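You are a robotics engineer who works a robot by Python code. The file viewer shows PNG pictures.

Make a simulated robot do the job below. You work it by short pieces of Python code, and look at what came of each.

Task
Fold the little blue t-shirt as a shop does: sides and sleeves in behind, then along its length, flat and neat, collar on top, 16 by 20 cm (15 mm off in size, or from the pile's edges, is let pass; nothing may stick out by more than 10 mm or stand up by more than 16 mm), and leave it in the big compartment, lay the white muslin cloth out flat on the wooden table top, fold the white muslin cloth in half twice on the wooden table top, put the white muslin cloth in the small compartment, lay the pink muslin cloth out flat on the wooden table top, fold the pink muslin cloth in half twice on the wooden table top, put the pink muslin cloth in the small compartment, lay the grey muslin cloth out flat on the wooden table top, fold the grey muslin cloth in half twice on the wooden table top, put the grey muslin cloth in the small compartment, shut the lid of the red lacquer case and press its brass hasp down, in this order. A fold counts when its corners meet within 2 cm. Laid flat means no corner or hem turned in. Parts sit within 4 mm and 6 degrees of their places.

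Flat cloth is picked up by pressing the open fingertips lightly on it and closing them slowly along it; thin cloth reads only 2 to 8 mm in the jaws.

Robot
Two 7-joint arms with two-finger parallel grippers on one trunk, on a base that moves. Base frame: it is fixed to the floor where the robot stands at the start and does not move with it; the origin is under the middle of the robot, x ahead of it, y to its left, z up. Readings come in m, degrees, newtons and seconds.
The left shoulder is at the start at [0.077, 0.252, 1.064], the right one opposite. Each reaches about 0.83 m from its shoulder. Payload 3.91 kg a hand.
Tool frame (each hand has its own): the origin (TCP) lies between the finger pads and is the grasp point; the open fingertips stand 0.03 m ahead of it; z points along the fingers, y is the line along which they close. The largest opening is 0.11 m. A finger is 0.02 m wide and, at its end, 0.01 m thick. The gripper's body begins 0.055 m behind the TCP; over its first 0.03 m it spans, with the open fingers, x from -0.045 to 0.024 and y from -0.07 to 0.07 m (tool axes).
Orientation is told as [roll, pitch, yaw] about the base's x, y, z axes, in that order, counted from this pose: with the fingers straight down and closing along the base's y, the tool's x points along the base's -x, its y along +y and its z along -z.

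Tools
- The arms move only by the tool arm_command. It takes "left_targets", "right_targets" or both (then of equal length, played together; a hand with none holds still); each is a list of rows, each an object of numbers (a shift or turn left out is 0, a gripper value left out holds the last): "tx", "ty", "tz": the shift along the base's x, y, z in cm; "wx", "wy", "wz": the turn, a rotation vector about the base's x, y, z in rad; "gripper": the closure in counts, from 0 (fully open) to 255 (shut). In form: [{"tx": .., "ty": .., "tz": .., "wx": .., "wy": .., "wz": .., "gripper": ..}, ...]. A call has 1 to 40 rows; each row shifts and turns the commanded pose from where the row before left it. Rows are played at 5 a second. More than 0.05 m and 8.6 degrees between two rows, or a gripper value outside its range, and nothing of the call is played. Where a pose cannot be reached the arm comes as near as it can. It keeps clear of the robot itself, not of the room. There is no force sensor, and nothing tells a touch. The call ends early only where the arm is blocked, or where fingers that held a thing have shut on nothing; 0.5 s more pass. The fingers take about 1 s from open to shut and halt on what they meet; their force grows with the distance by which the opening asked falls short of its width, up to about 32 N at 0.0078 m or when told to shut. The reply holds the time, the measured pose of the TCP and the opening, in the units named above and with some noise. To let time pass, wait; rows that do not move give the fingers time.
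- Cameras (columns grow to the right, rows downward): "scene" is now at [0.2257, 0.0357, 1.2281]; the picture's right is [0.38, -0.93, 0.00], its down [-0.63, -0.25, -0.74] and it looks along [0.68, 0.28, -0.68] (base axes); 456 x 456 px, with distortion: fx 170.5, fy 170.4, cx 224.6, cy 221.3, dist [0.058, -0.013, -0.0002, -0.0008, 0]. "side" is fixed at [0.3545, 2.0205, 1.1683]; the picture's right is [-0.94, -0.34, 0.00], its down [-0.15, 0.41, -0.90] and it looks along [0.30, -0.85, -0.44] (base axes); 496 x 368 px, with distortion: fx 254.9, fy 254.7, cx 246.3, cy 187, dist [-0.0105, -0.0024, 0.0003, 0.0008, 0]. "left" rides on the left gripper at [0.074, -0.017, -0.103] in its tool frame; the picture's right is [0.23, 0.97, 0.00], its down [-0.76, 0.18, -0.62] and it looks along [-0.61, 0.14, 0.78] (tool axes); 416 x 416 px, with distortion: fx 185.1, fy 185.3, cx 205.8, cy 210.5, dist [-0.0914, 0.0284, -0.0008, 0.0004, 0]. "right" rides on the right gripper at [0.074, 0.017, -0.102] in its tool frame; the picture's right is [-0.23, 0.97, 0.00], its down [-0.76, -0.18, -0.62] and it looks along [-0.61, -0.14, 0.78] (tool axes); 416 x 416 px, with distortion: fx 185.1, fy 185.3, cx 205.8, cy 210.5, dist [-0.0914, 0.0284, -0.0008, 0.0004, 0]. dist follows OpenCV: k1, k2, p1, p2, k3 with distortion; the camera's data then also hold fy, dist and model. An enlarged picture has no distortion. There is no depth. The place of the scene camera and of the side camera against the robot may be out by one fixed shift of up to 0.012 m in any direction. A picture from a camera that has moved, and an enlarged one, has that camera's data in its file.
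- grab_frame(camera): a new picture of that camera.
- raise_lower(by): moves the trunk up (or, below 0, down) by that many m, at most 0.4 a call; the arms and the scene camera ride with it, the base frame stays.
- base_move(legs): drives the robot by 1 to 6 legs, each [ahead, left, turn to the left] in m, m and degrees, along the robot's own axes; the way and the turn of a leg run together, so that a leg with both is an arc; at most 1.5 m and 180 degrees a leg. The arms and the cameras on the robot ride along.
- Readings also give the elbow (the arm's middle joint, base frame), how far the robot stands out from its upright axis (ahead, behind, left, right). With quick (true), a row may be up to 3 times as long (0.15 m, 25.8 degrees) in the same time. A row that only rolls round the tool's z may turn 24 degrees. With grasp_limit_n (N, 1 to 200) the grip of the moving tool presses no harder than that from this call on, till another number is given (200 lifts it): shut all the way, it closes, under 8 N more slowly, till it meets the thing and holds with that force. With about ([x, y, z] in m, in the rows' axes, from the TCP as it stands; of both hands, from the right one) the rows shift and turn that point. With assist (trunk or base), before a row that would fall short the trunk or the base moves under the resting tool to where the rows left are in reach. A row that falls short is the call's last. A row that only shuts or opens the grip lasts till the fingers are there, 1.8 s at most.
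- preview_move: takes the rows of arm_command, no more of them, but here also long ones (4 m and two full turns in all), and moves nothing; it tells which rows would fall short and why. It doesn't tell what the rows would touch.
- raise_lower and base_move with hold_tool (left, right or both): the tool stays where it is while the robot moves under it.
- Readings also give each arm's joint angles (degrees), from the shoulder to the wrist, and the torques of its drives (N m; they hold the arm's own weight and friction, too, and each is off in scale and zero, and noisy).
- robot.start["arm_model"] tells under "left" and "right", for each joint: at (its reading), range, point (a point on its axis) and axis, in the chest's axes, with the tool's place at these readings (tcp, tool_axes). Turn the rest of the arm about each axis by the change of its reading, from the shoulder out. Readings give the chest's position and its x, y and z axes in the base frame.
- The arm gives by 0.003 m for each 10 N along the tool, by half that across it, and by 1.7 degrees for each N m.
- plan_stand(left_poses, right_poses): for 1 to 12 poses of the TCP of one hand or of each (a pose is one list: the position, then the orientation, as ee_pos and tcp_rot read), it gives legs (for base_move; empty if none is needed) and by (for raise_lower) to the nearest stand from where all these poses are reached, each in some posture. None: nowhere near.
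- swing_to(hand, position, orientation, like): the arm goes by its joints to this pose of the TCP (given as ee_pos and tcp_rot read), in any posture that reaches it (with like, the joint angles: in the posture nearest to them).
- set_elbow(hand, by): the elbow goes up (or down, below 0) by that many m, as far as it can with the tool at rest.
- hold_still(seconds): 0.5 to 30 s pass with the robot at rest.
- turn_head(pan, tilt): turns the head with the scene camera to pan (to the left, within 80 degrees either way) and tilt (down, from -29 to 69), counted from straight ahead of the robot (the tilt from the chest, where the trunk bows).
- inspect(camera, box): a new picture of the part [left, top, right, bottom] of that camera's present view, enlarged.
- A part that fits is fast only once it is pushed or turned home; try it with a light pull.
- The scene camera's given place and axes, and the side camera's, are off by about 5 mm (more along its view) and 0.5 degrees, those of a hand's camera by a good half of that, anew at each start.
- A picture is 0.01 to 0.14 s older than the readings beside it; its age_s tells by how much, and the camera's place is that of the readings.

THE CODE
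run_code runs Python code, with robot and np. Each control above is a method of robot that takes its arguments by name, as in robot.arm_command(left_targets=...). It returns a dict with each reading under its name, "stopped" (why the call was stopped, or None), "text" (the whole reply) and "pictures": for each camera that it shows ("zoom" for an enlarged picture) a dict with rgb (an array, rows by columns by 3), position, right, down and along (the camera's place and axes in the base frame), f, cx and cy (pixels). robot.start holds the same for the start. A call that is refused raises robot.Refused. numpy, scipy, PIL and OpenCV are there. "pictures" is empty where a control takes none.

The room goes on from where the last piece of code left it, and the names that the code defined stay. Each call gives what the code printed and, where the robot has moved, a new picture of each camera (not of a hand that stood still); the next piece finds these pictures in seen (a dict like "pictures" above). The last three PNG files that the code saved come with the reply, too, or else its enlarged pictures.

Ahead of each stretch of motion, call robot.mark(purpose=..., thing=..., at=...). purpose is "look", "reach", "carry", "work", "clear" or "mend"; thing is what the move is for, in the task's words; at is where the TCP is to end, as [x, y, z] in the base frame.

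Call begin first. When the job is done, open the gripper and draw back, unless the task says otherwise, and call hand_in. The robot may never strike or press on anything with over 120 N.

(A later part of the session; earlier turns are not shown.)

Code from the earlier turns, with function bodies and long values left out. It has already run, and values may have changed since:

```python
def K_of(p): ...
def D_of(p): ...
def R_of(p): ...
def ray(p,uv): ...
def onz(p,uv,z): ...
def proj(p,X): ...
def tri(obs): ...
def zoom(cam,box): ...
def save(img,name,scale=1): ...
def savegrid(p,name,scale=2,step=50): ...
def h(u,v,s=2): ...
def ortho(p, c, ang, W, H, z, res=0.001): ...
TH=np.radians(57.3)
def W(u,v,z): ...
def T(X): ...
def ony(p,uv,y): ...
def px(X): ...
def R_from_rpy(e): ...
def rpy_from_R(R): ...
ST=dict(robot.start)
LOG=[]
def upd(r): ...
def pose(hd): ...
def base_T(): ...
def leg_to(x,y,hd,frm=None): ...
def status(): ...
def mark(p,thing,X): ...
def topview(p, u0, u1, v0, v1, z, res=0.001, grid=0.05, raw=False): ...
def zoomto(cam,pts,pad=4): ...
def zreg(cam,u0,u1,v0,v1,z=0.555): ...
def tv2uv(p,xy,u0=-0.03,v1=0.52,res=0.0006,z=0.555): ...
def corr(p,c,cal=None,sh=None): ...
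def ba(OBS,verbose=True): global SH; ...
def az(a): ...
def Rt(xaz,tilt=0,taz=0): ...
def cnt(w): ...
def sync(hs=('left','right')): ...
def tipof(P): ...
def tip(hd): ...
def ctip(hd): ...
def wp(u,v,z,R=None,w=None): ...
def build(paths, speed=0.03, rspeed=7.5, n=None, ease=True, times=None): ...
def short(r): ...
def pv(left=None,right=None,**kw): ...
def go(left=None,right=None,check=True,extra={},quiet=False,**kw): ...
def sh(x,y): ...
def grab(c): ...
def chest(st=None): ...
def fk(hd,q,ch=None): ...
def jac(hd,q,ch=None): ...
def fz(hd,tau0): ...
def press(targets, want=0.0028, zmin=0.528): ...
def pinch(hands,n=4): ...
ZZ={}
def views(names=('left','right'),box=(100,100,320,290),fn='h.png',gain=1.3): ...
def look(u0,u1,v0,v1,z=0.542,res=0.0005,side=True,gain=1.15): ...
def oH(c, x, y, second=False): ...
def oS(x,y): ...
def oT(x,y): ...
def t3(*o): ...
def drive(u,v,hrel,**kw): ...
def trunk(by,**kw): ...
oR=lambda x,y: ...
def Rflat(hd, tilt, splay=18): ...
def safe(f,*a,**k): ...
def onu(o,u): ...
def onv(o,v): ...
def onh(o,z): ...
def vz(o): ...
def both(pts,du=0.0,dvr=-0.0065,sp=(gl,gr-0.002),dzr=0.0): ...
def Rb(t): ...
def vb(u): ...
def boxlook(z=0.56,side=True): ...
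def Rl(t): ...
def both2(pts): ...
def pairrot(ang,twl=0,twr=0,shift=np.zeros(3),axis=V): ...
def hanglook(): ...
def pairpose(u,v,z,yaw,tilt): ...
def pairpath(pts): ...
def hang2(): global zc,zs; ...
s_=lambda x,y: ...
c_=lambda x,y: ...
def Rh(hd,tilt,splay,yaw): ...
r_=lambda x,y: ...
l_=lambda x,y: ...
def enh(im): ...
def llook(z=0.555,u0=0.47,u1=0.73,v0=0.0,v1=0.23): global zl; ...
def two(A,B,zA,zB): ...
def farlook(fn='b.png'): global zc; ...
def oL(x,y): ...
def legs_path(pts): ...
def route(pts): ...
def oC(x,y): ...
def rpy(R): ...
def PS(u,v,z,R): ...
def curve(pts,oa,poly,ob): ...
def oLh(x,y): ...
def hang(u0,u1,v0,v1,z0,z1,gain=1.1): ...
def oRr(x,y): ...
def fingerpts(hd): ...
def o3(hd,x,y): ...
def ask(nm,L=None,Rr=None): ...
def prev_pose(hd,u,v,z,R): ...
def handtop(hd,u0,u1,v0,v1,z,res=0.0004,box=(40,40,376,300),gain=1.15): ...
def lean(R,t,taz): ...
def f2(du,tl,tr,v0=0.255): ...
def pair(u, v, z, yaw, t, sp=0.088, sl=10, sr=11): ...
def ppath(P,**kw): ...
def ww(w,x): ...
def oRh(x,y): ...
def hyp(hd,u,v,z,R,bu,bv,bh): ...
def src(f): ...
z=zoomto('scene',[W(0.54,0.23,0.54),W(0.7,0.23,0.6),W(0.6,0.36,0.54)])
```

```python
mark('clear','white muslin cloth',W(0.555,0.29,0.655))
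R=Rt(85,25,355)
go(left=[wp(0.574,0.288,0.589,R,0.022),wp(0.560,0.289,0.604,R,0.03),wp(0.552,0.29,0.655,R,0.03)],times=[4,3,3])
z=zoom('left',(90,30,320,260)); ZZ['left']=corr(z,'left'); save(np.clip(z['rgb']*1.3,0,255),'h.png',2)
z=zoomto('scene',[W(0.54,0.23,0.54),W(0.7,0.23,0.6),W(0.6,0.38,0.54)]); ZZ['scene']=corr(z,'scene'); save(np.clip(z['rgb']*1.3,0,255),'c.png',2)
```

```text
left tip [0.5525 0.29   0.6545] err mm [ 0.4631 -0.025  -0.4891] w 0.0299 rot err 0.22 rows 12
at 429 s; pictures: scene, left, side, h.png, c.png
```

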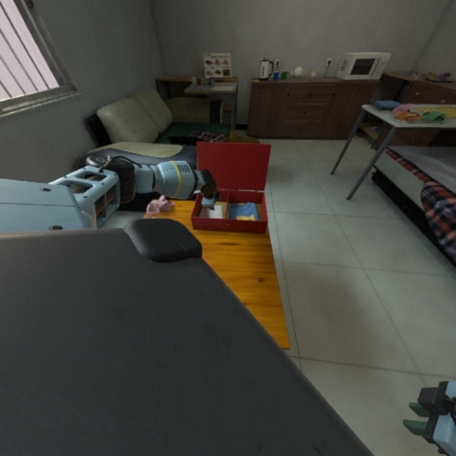

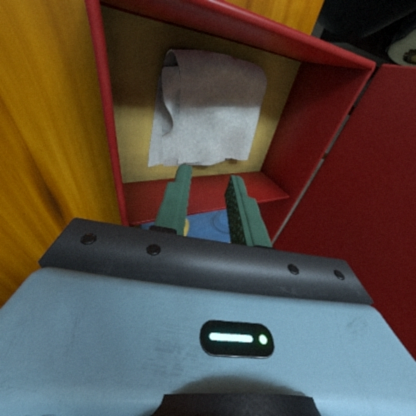

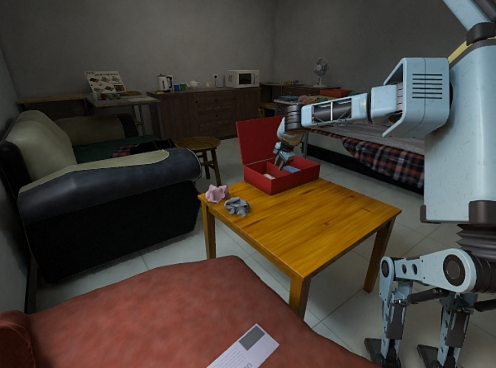

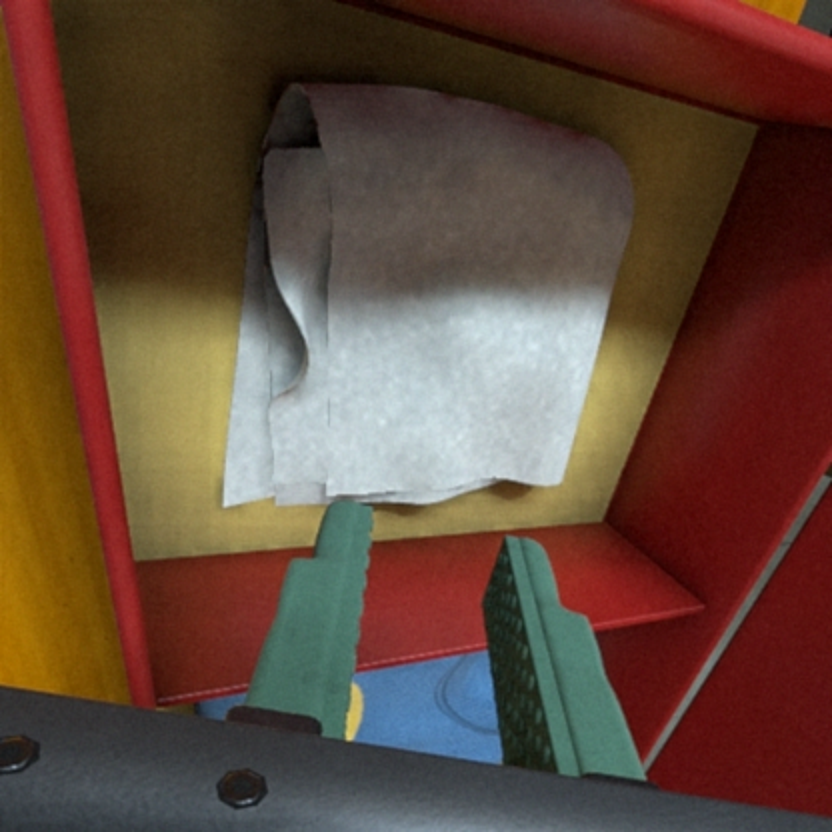

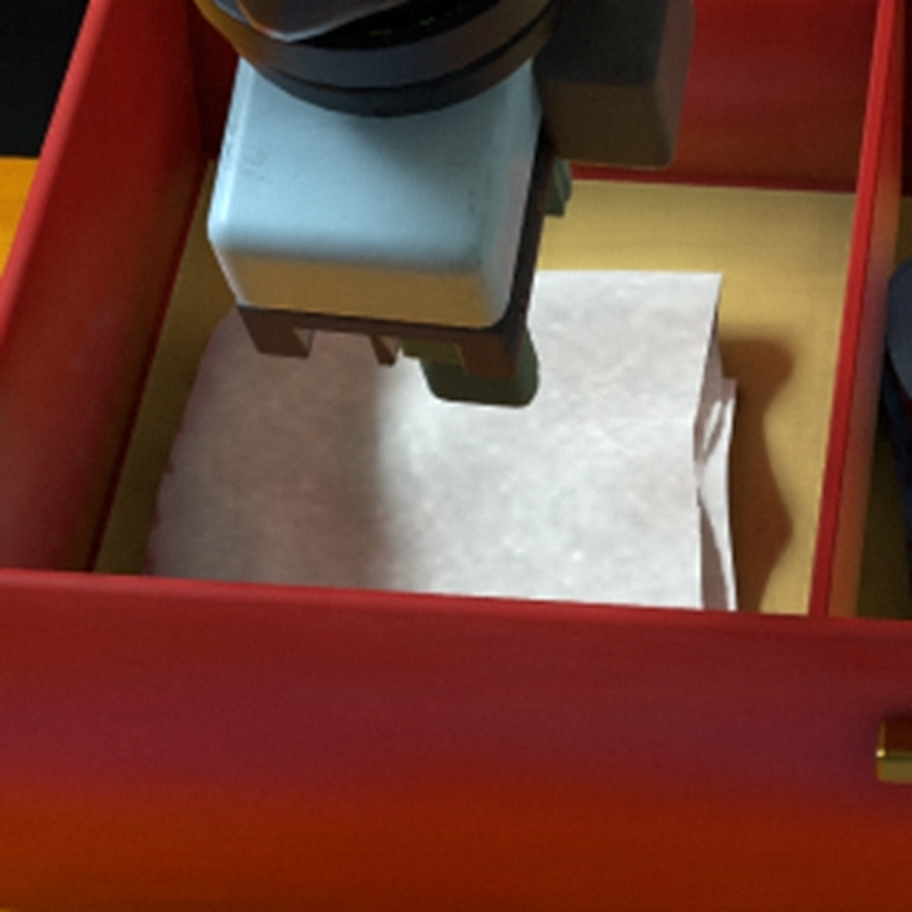

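```python
for nm,a,z in [('L4',(224,506),0.543),('L3',(275,504),0.545),('L2',(277,484),0.547),('L1',(328,495),0.549),('f1',(562,485),0.552),('f1low',(490,480),0.552),('centre',(625,165),0.55),('f2top',(297,84),0.565),('f2in',(268,150),0.552)]:
    print(nm,onh(oLh(*a),z).round(4))
print(t3(oLh(562,485),oC(721,274)))
save(handtop('left',0.52,0.72,0.21,0.40,0.547,res=0.0002,box=(130,35,285,190),gain=1.4),'b.png')
z=zoom('left',(135,120,205,190)); save(np.clip(z['rgb']*1.3,0,255),'c.png',2)
```

```text
L4 [0.5221 0.248  0.543 ]
L3 [0.5412 0.2484 0.545 ]
L2 [0.5414 0.2579 0.547 ]
L1 [0.5613 0.253  0.549 ]
f1 [0.6743 0.2519 0.552 ]
f1low [0.6337 0.2567 0.552 ]
centre [0.6589 0.3687 0.55  ]
f2top [0.5414 0.3719 0.565 ]
f2in [0.5375 0.3576 0.552 ]
(array([0.6697, 0.2546, 0.5555]), array([1.2, 1.2]))
at 429 s; pictures: b.png, c.png
```

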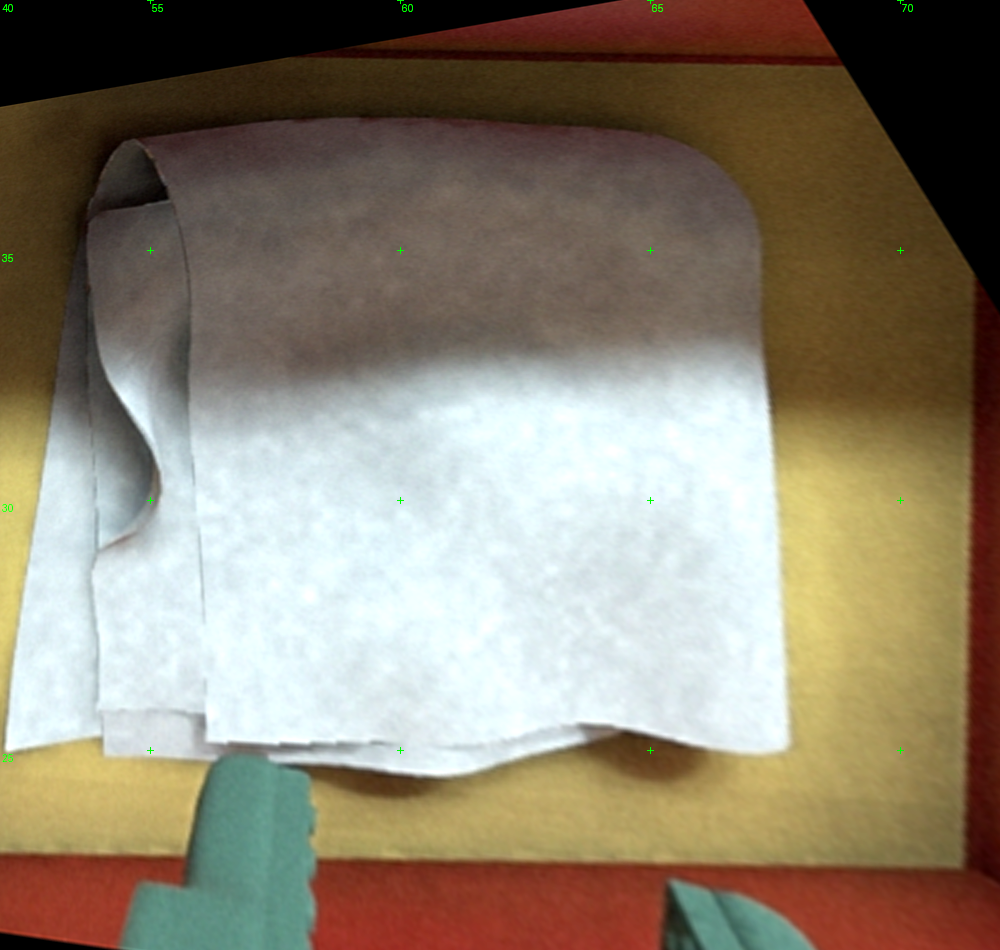

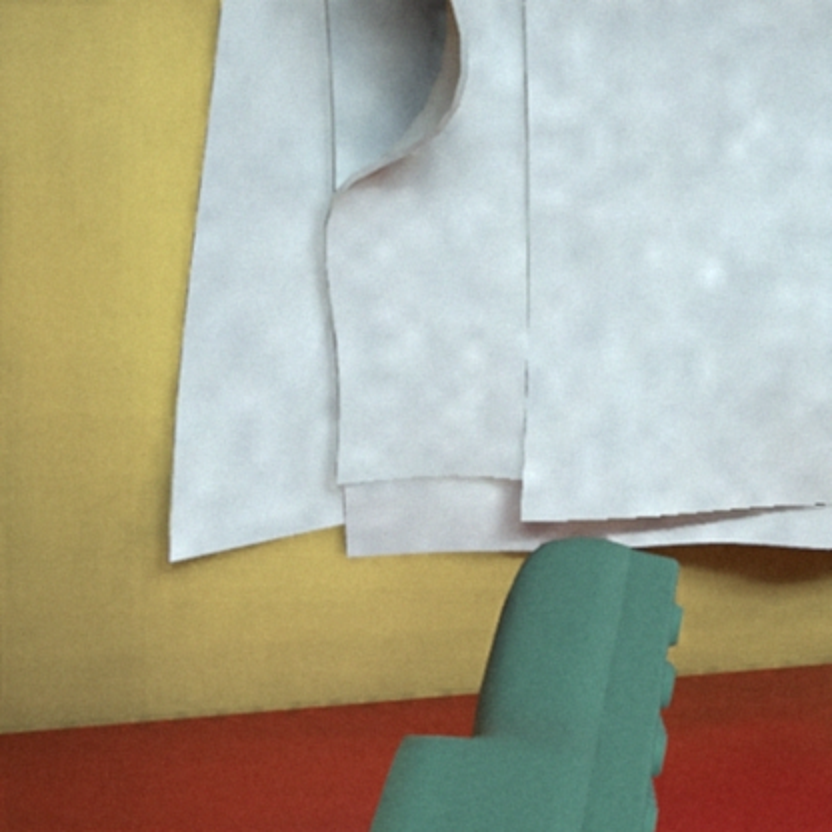

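```python
import re
def rch(hd,u,v,z,R):
    s=prev_pose(hd,u,v,z,R)
    if 'every row' in s: return 'ok'
    m=re.search(r'in reach with the trunk moved by (-?[\d.]+)',s)
    if m: return 'trunk '+m.group(1)
    return s[:260].replace('\n',' ')
for t in (0,5,10,15,20):
    print('pinch',t,rch('left',0.643,0.345,0.543,Rt(90,t,0)))
for u in (0.14,0.22,0.28):
    for xa in (180,192,205):
        print('flat',u,xa,rch('left',u,0.69,0.54,Rt(xa,57,xa+90)))
for v in (0.62,0.55,0.1):
    print('near edge',v,rch('left',0.0,v,0.54,Rt(90,57,0)))
print(robot.start['arm_model']['left'])
```

```text
pinch 0 trunk -0.3
pinch 5 trunk -0.25
pinch 10 trunk -0.2
pinch 15 trunk -0.25
pinch 20 trunk -0.2
flat 0.14 180 trunk -0.15
flat 0.14 192 ok
flat 0.14 205 ok
flat 0.22 180 trunk -0.1
flat 0.22 192 trunk -0.15
flat 0.22 205 ok
flat 0.28 180 trunk -0.15
flat 0.28 192 trunk -0.1
flat 0.28 205 trunk -0.15
near edge 0.62 ok
near edge 0.55 ok
near edge 0.1 ok
{'at': [58.61, 32.89, -64.87, 118.6, 38.22, -98.41, 69.73], 'range': [[-66.0, 170.0], [-23.0, 147.0], [-147.0, 147.0], [2.0, 144.0], [-164.0, 164.0], [-115.0, 115.0], [-172.0, 172.0]], 'point': [[0.02, 0.182, 0.0], [0.02, 0.252, 0.0], [0.0916, 0.3062, -0.0437], [0.2778, 0.4099, -0.1424], [0.3274, 0.3222, -0.1226], [0.3733, 0.1284, -0.0593], [0.4023, 0.1287, -0.1061]], 'axis': [[0.0, -1.0, 0.0], [0.5208, 0.0, 0.8537], [-0.7168, -0.5431, 0.4373], [-0.2747, -0.3565, -0.893], [-0.2196, 0.9274, -0.3028], [-0.795, -0.35, -0.4955], [-0.5273, -0.0051, 0.8497]], 'slides': [False, False, False, False, False, False, False], 'tcp': [0.4735, 0.1294, -0.2208], 'tool_axes': [[-0.8497, -0.0037, -0.5273], [-0.0059, 1.0, 0.0024], [0.5273, 0.0051, -0.8497]]}
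at 429 s; pictures: scene, side
```

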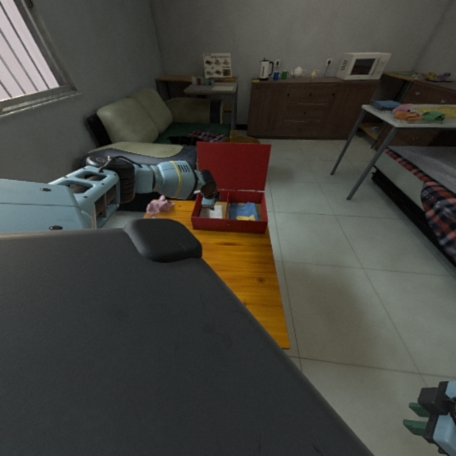

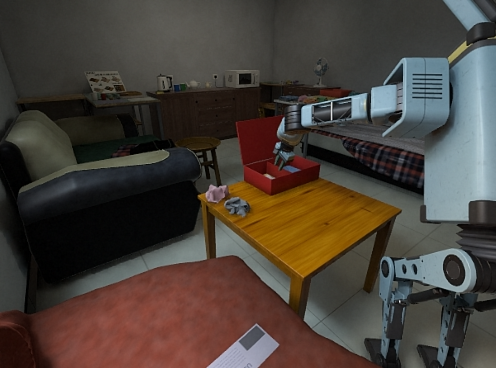

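```python
last=None
for L_ in LOG:
    if 'robot x, y, heading' not in L_: continue
    b=L_['robot x, y, heading']; tb=T(np.array([b[0],b[1],0]))
    key=(round(tb[0],2),round(tb[1],2),round(b[2]-np.degrees(TH)),round(L_['trunk travel left (down, up)'][0],1))
    if key!=last:
        c=T(np.array(L_['chest position'])); print(L_['t'],key,L_['trunk travel left (down, up)'],L_['stands out'],c.round(3),np.round(L_['chest axes'][0],2))
    last=key
```

```text
6.1 (np.float64(-0.37), np.float64(-0.25), -89, -0.3) [-0.327, 0.187] [0.4, 0.31, 0.48, 0.53] [-0.311 -0.247  1.075] [ 0.72 -0.45 -0.53]
11.0 (np.float64(-0.29), np.float64(0.25), -90, -0.3) [-0.327, 0.187] [0.4, 0.31, 0.48, 0.53] [-0.227  0.252  1.075] [ 0.72 -0.45 -0.53]
19.0 (np.float64(-0.29), np.float64(0.25), -90, -0.1) [-0.137, 0.377] [0.71, 0.32, 0.48, 0.42] [-0.181  0.253  0.885] [ 0.62 -0.39 -0.68]
31.9 (np.float64(-0.29), np.float64(0.25), -90, -0.3) [-0.327, 0.187] [0.71, 0.31, 0.45, 0.37] [-0.226  0.252  1.074] [ 0.72 -0.45 -0.53]
50.9 (np.float64(-0.29), np.float64(0.25), -90, -0.2) [-0.217, 0.297] [0.66, 0.32, 0.32, 0.5] [-0.205  0.253  0.971] [ 0.67 -0.42 -0.62]
83.3 (np.float64(-0.29), np.float64(0.25), -90, -0.3) [-0.327, 0.187] [0.45, 0.31, 0.5, 0.6] [-0.227  0.253  1.074] [ 0.72 -0.45 -0.53]
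91.5 (np.float64(0.12), np.float64(-0.45), 0, -0.3) [-0.327, 0.187] [0.45, 0.31, 0.5, 0.6] [ 0.12  -0.392  1.074] [ 0.46  0.71 -0.53]
147.3 (np.float64(0.36), np.float64(-0.33), -30, -0.3) [-0.326, 0.188] [0.55, 0.31, 0.39, 0.59] [ 0.393 -0.283  1.074] [ 0.75  0.38 -0.53]
158.4 (np.float64(0.33), np.float64(-0.44), 0, -0.3) [-0.326, 0.188] [0.58, 0.31, 0.42, 0.6] [ 0.329 -0.382  1.074] [ 0.46  0.71 -0.53]
196.7 (np.float64(0.21), np.float64(-0.29), -60, -0.3) [-0.327, 0.188] [0.56, 0.31, 0.52, 0.33] [ 0.268 -0.26   1.074] [ 0.85 -0.03 -0.53]
279.5 (np.float64(-0.29), np.float64(0.28), -89, -0.3) [-0.327, 0.188] [0.59, 0.31, 0.44, 0.59] [-0.233  0.28   1.074] [ 0.72 -0.45 -0.53]
410.7 (np.float64(-0.29), np.float64(0.28), -137, -0.3) [-0.326, 0.189] [0.52, 0.31, 0.64, 0.53] [-0.247  0.235  1.074] [ 0.16 -0.83 -0.53]
at 429 s; pictures: none, as the robot has not moved
```

```python
mark('mend','white muslin cloth',W(0.643,0.343,0.575))
trunk(-0.25,hold_tool='left')
status()
for t in (0,5,8): print(t,rch('left',0.643,0.343,0.54,Rt(88,t,0)))
```

```text
t 432.9 stopped None base [  -0.2865    0.276  -136.6   ] chest [-0.2013  0.1871  0.8185] travel [-0.076, 0.439]
left [0.5395 0.2911 0.6826] w 0.0299 q [120.8, 84.9, -64.9, 95.8, 70.1, -84.2, -38.9] elbow [0.2696 0.5363 0.802 ]
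right [-0.118  -0.1962  0.441 ] w 0.0273 q [94.8, 48.5, -74.7, 121.1, 58.8, -89.1, -20.5] elbow [-0.4118 -0.2909  0.6501]
0 trunk -0.05
5 ok
8 ok
at 433 s; pictures: scene, right, side
```

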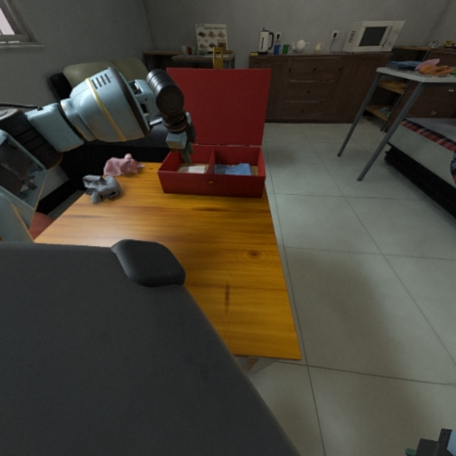

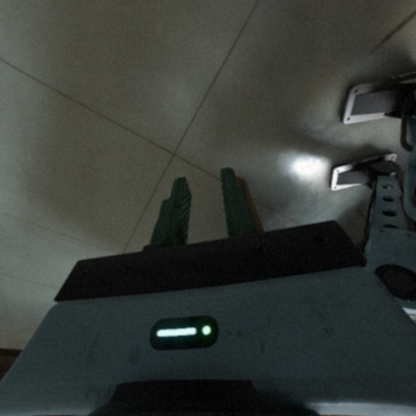

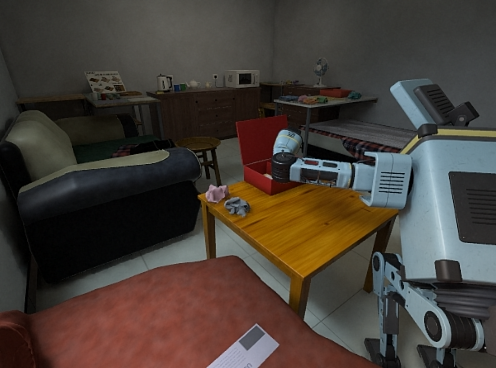

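```python
Rp_=Rt(88,4,0)
go(left=[wp(0.615,0.325,0.64,Rt(87,10,358),0.038),wp(0.641,0.342,0.578,Rp_,0.04)],speed=0.025)
z=zoom('left',(90,60,330,280)); ZZ['left']=corr(z,'left'); save(np.clip(z['rgb']*1.4,0,255),'h.png',2)
save(np.clip(topview(ZZ['left'],0.52,0.74,0.21,0.40,0.548,0.00025)*1.4,0,255),'b.png')
```

```text
left tip [0.6408 0.3422 0.577 ] err mm [-0.2075  0.2305 -1.0269] w 0.0382 rot err 0.14 rows 8
at 435 s; pictures: scene, left, side, h.png, b.png
```

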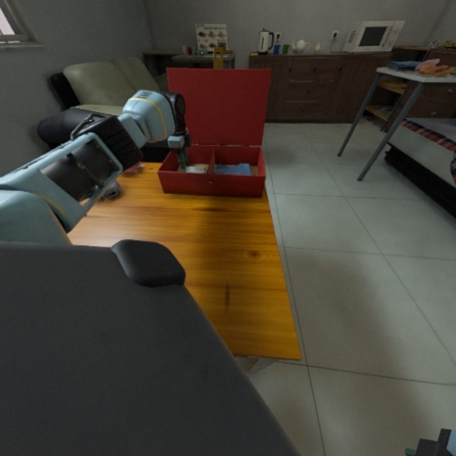

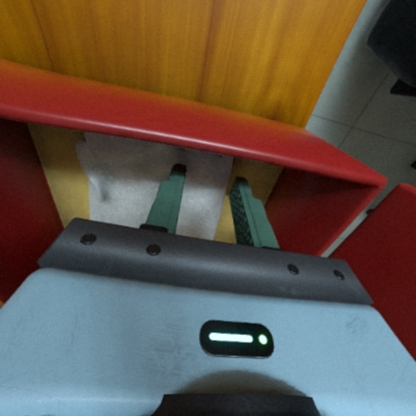

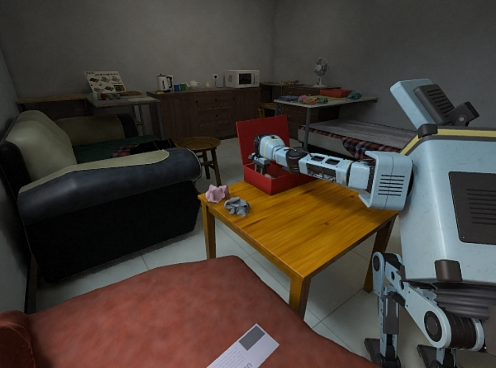

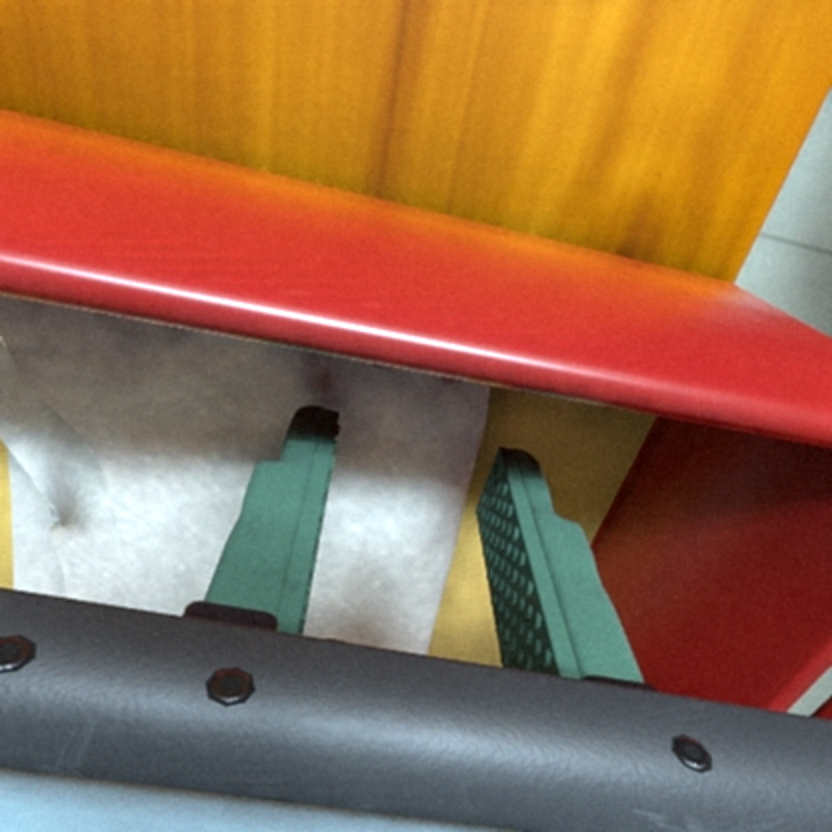

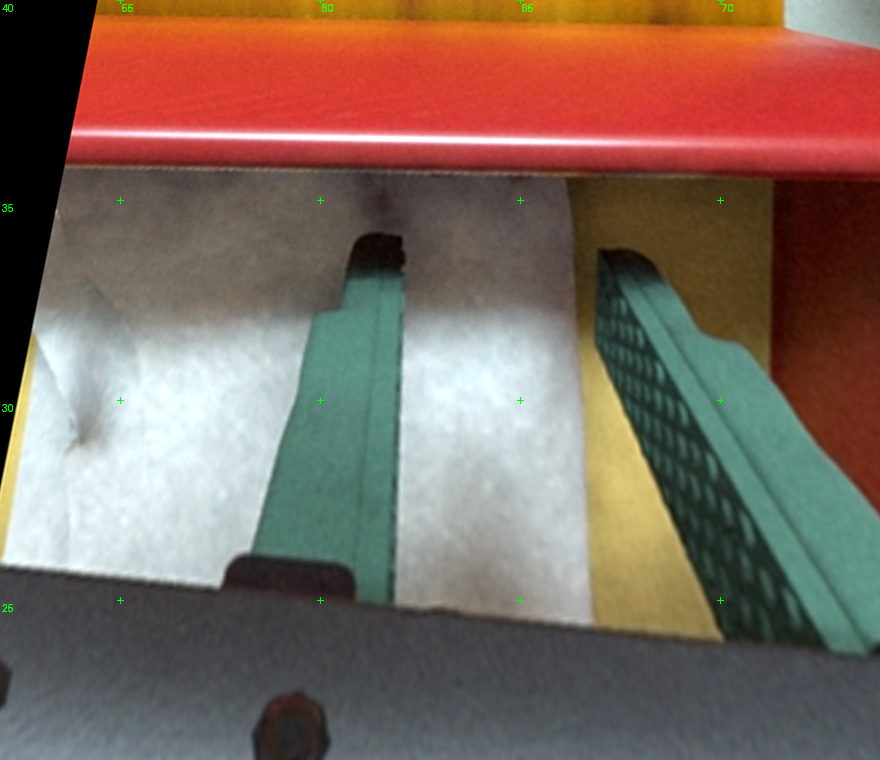

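```python
Rp_=Rt(88,2,0)
go(left=[wp(0.632,0.343,0.558,Rp_),wp(0.631,0.343,0.5435,Rp_)],speed=0.012)
print(ST['left_joint torques'])
```

```text
left tip [0.6312 0.3422 0.5484] err mm [ 0.1758 -0.7687  4.9169] w 0.038 rot err 0.38 rows 5
[8.94, 0.98, 2.48, -0.29, 0.17, -0.09, -0.02]
at 436 s; pictures: scene, left, side
```

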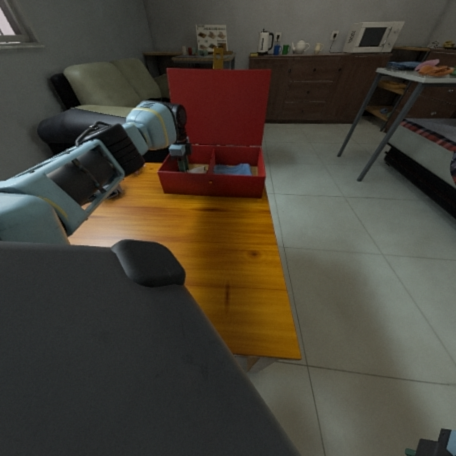

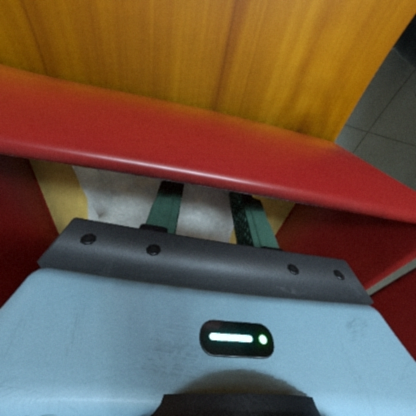

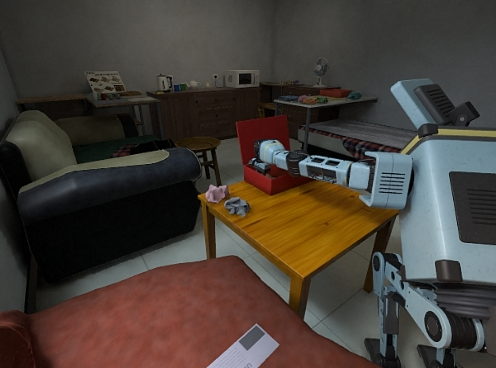

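```python
go(left=[wp(0.631,0.343,0.546,Rp_,0.032),wp(0.631,0.343,0.546,Rp_,0.0)],times=[1,4],n=5,ease=False)
if ST['left_width']>0.004:
    mark('mend','white muslin cloth',W(0.60,0.32,0.72))
    go(left=[wp(0.622,0.335,0.61,Rp_),wp(0.60,0.32,0.715,Rp_)],speed=0.022)
hang(0.50,0.70,0.22,0.40,0.55,0.74)
z=zoom('left',(90,80,330,290)); ZZ['left']=corr(z,'left'); save(np.clip(z['rgb']*1.3,0,255),'h.png',2)
```

```text
left tip [0.632  0.3426 0.5484] err mm [ 1.0353 -0.4054  2.4221] w 0.0018 rot err 0.23 rows 5
at 443 s; pictures: scene, left, side, b.png, a.png, h.png
```

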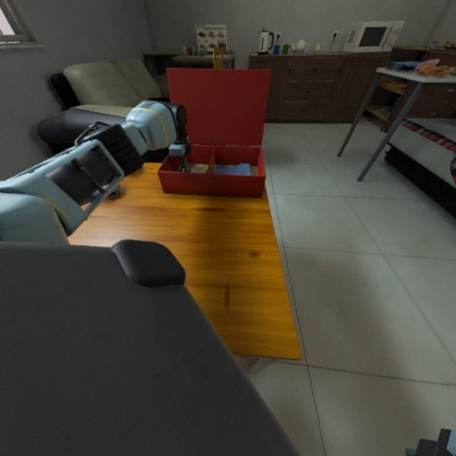

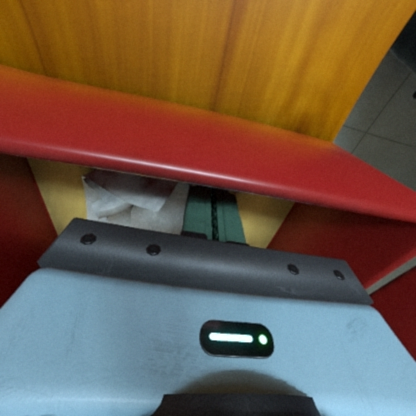

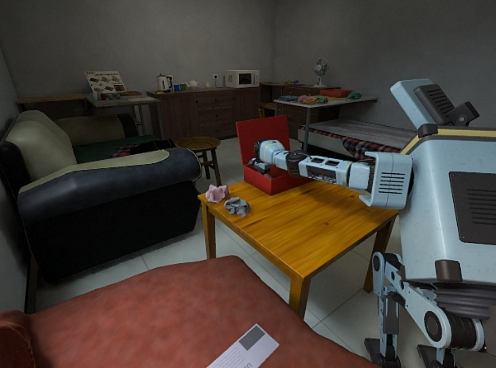

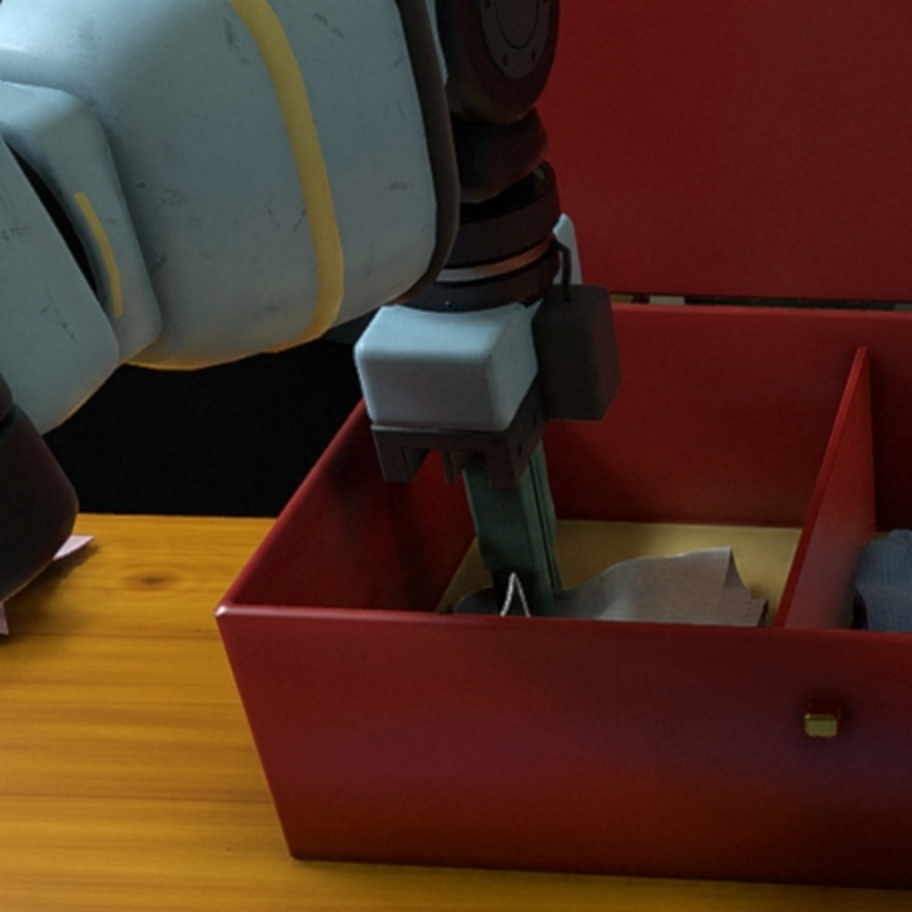

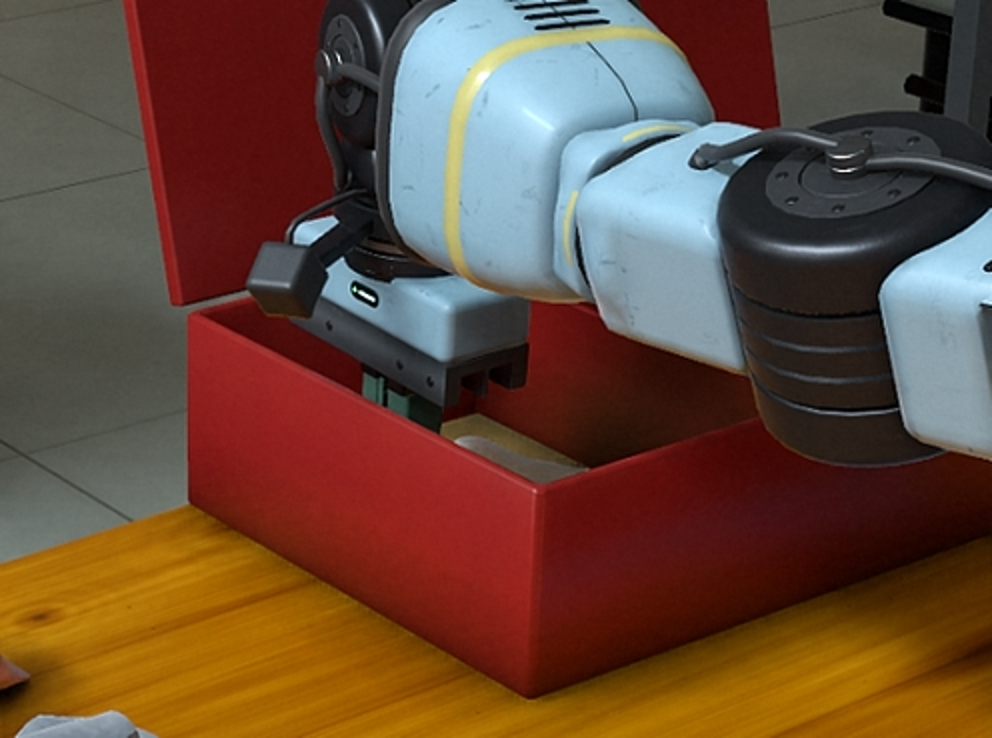

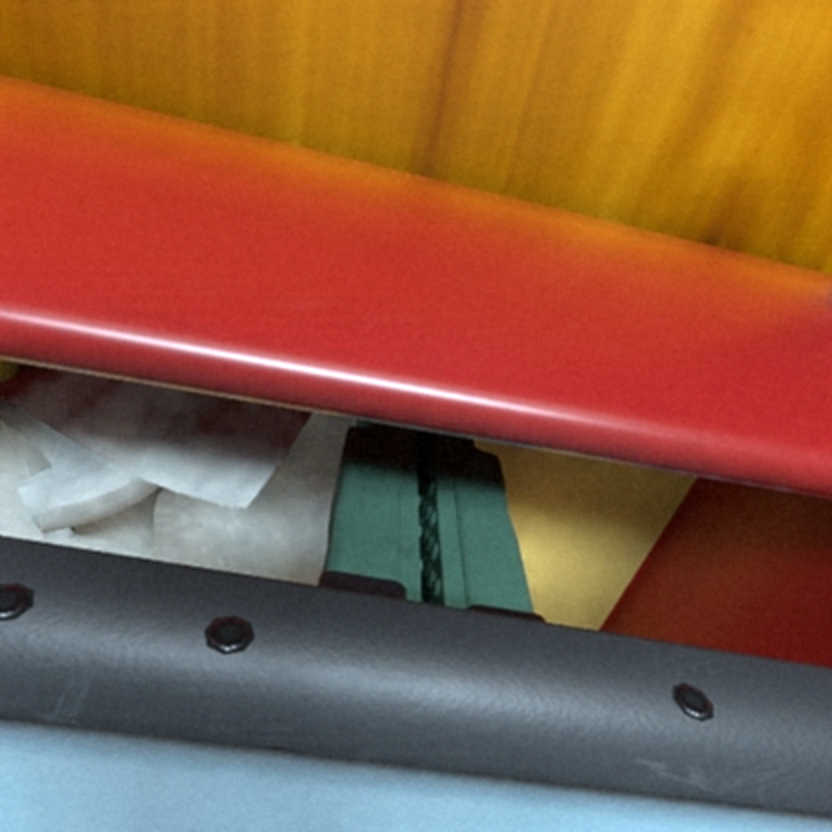

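```python
mark('mend','white muslin cloth',W(0.60,0.31,0.72))
go(left=[wp(0.626,0.335,0.575,Rp_),wp(0.612,0.315,0.605,Rp_)],speed=0.015)
hang(0.50,0.70,0.22,0.40,0.55,0.70)
z=zoom('left',(70,80,310,290)); ZZ['left']=corr(z,'left'); save(np.clip(z['rgb']*1.3,0,255),'h.png',2)
```

```text
left tip [0.6124 0.3151 0.6044] err mm [ 0.4019  0.0571 -0.5835] w 0.0018 rot err 0.22 rows 7
at 445 s; pictures: scene, left, side, b.png, a.png, h.png
```

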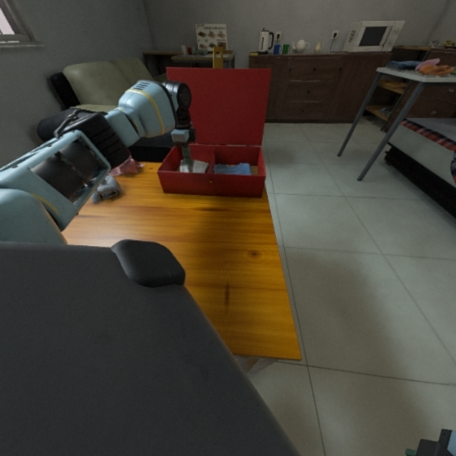

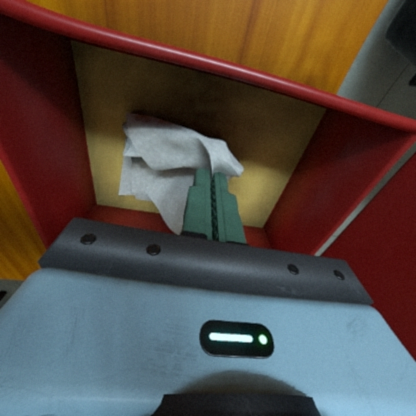

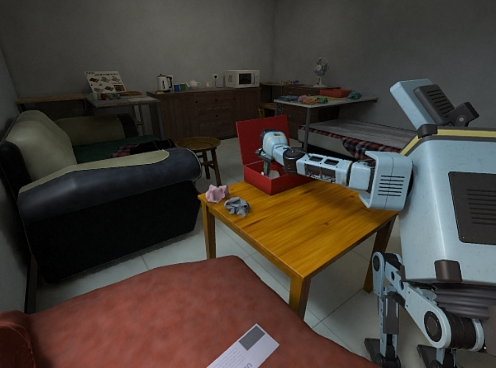

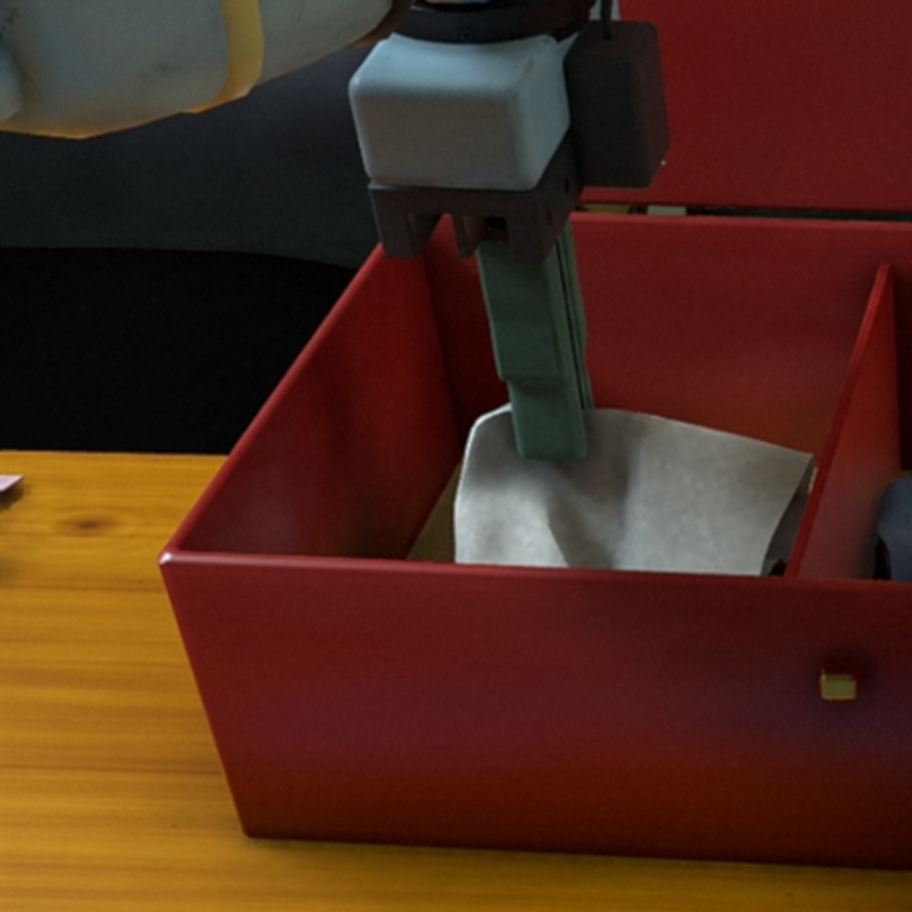

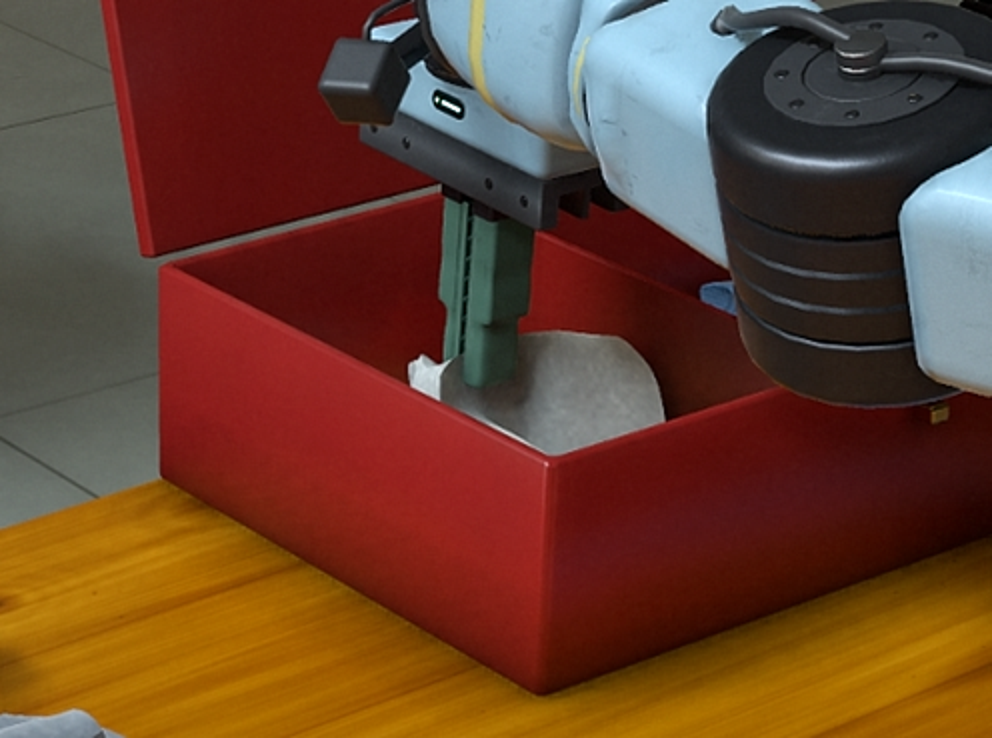

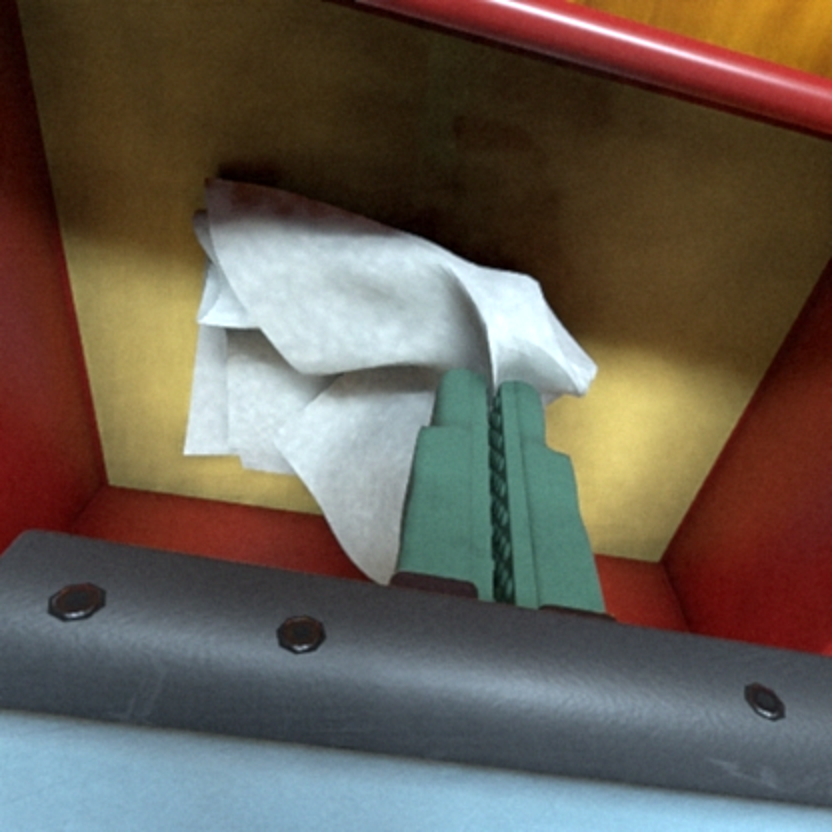

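```python
go(left=[wp(0.595,0.32,0.69,Rt(88,8,0)),wp(0.56,0.32,0.785,Rt(88,12,0))],speed=0.022)
hang(0.46,0.68,0.22,0.42,0.58,0.80)
z=zoom('left',(90,80,330,290)); ZZ['left']=corr(z,'left'); save(np.clip(z['rgb']*1.3,0,255),'h.png',2)
```

```text
left tip [0.5603 0.3207 0.7839] err mm [ 0.2788  0.6896 -1.0644] w 0.0018 rot err 0.31 rows 11
at 448 s; pictures: scene, left, side, b.png, a.png, h.png
```

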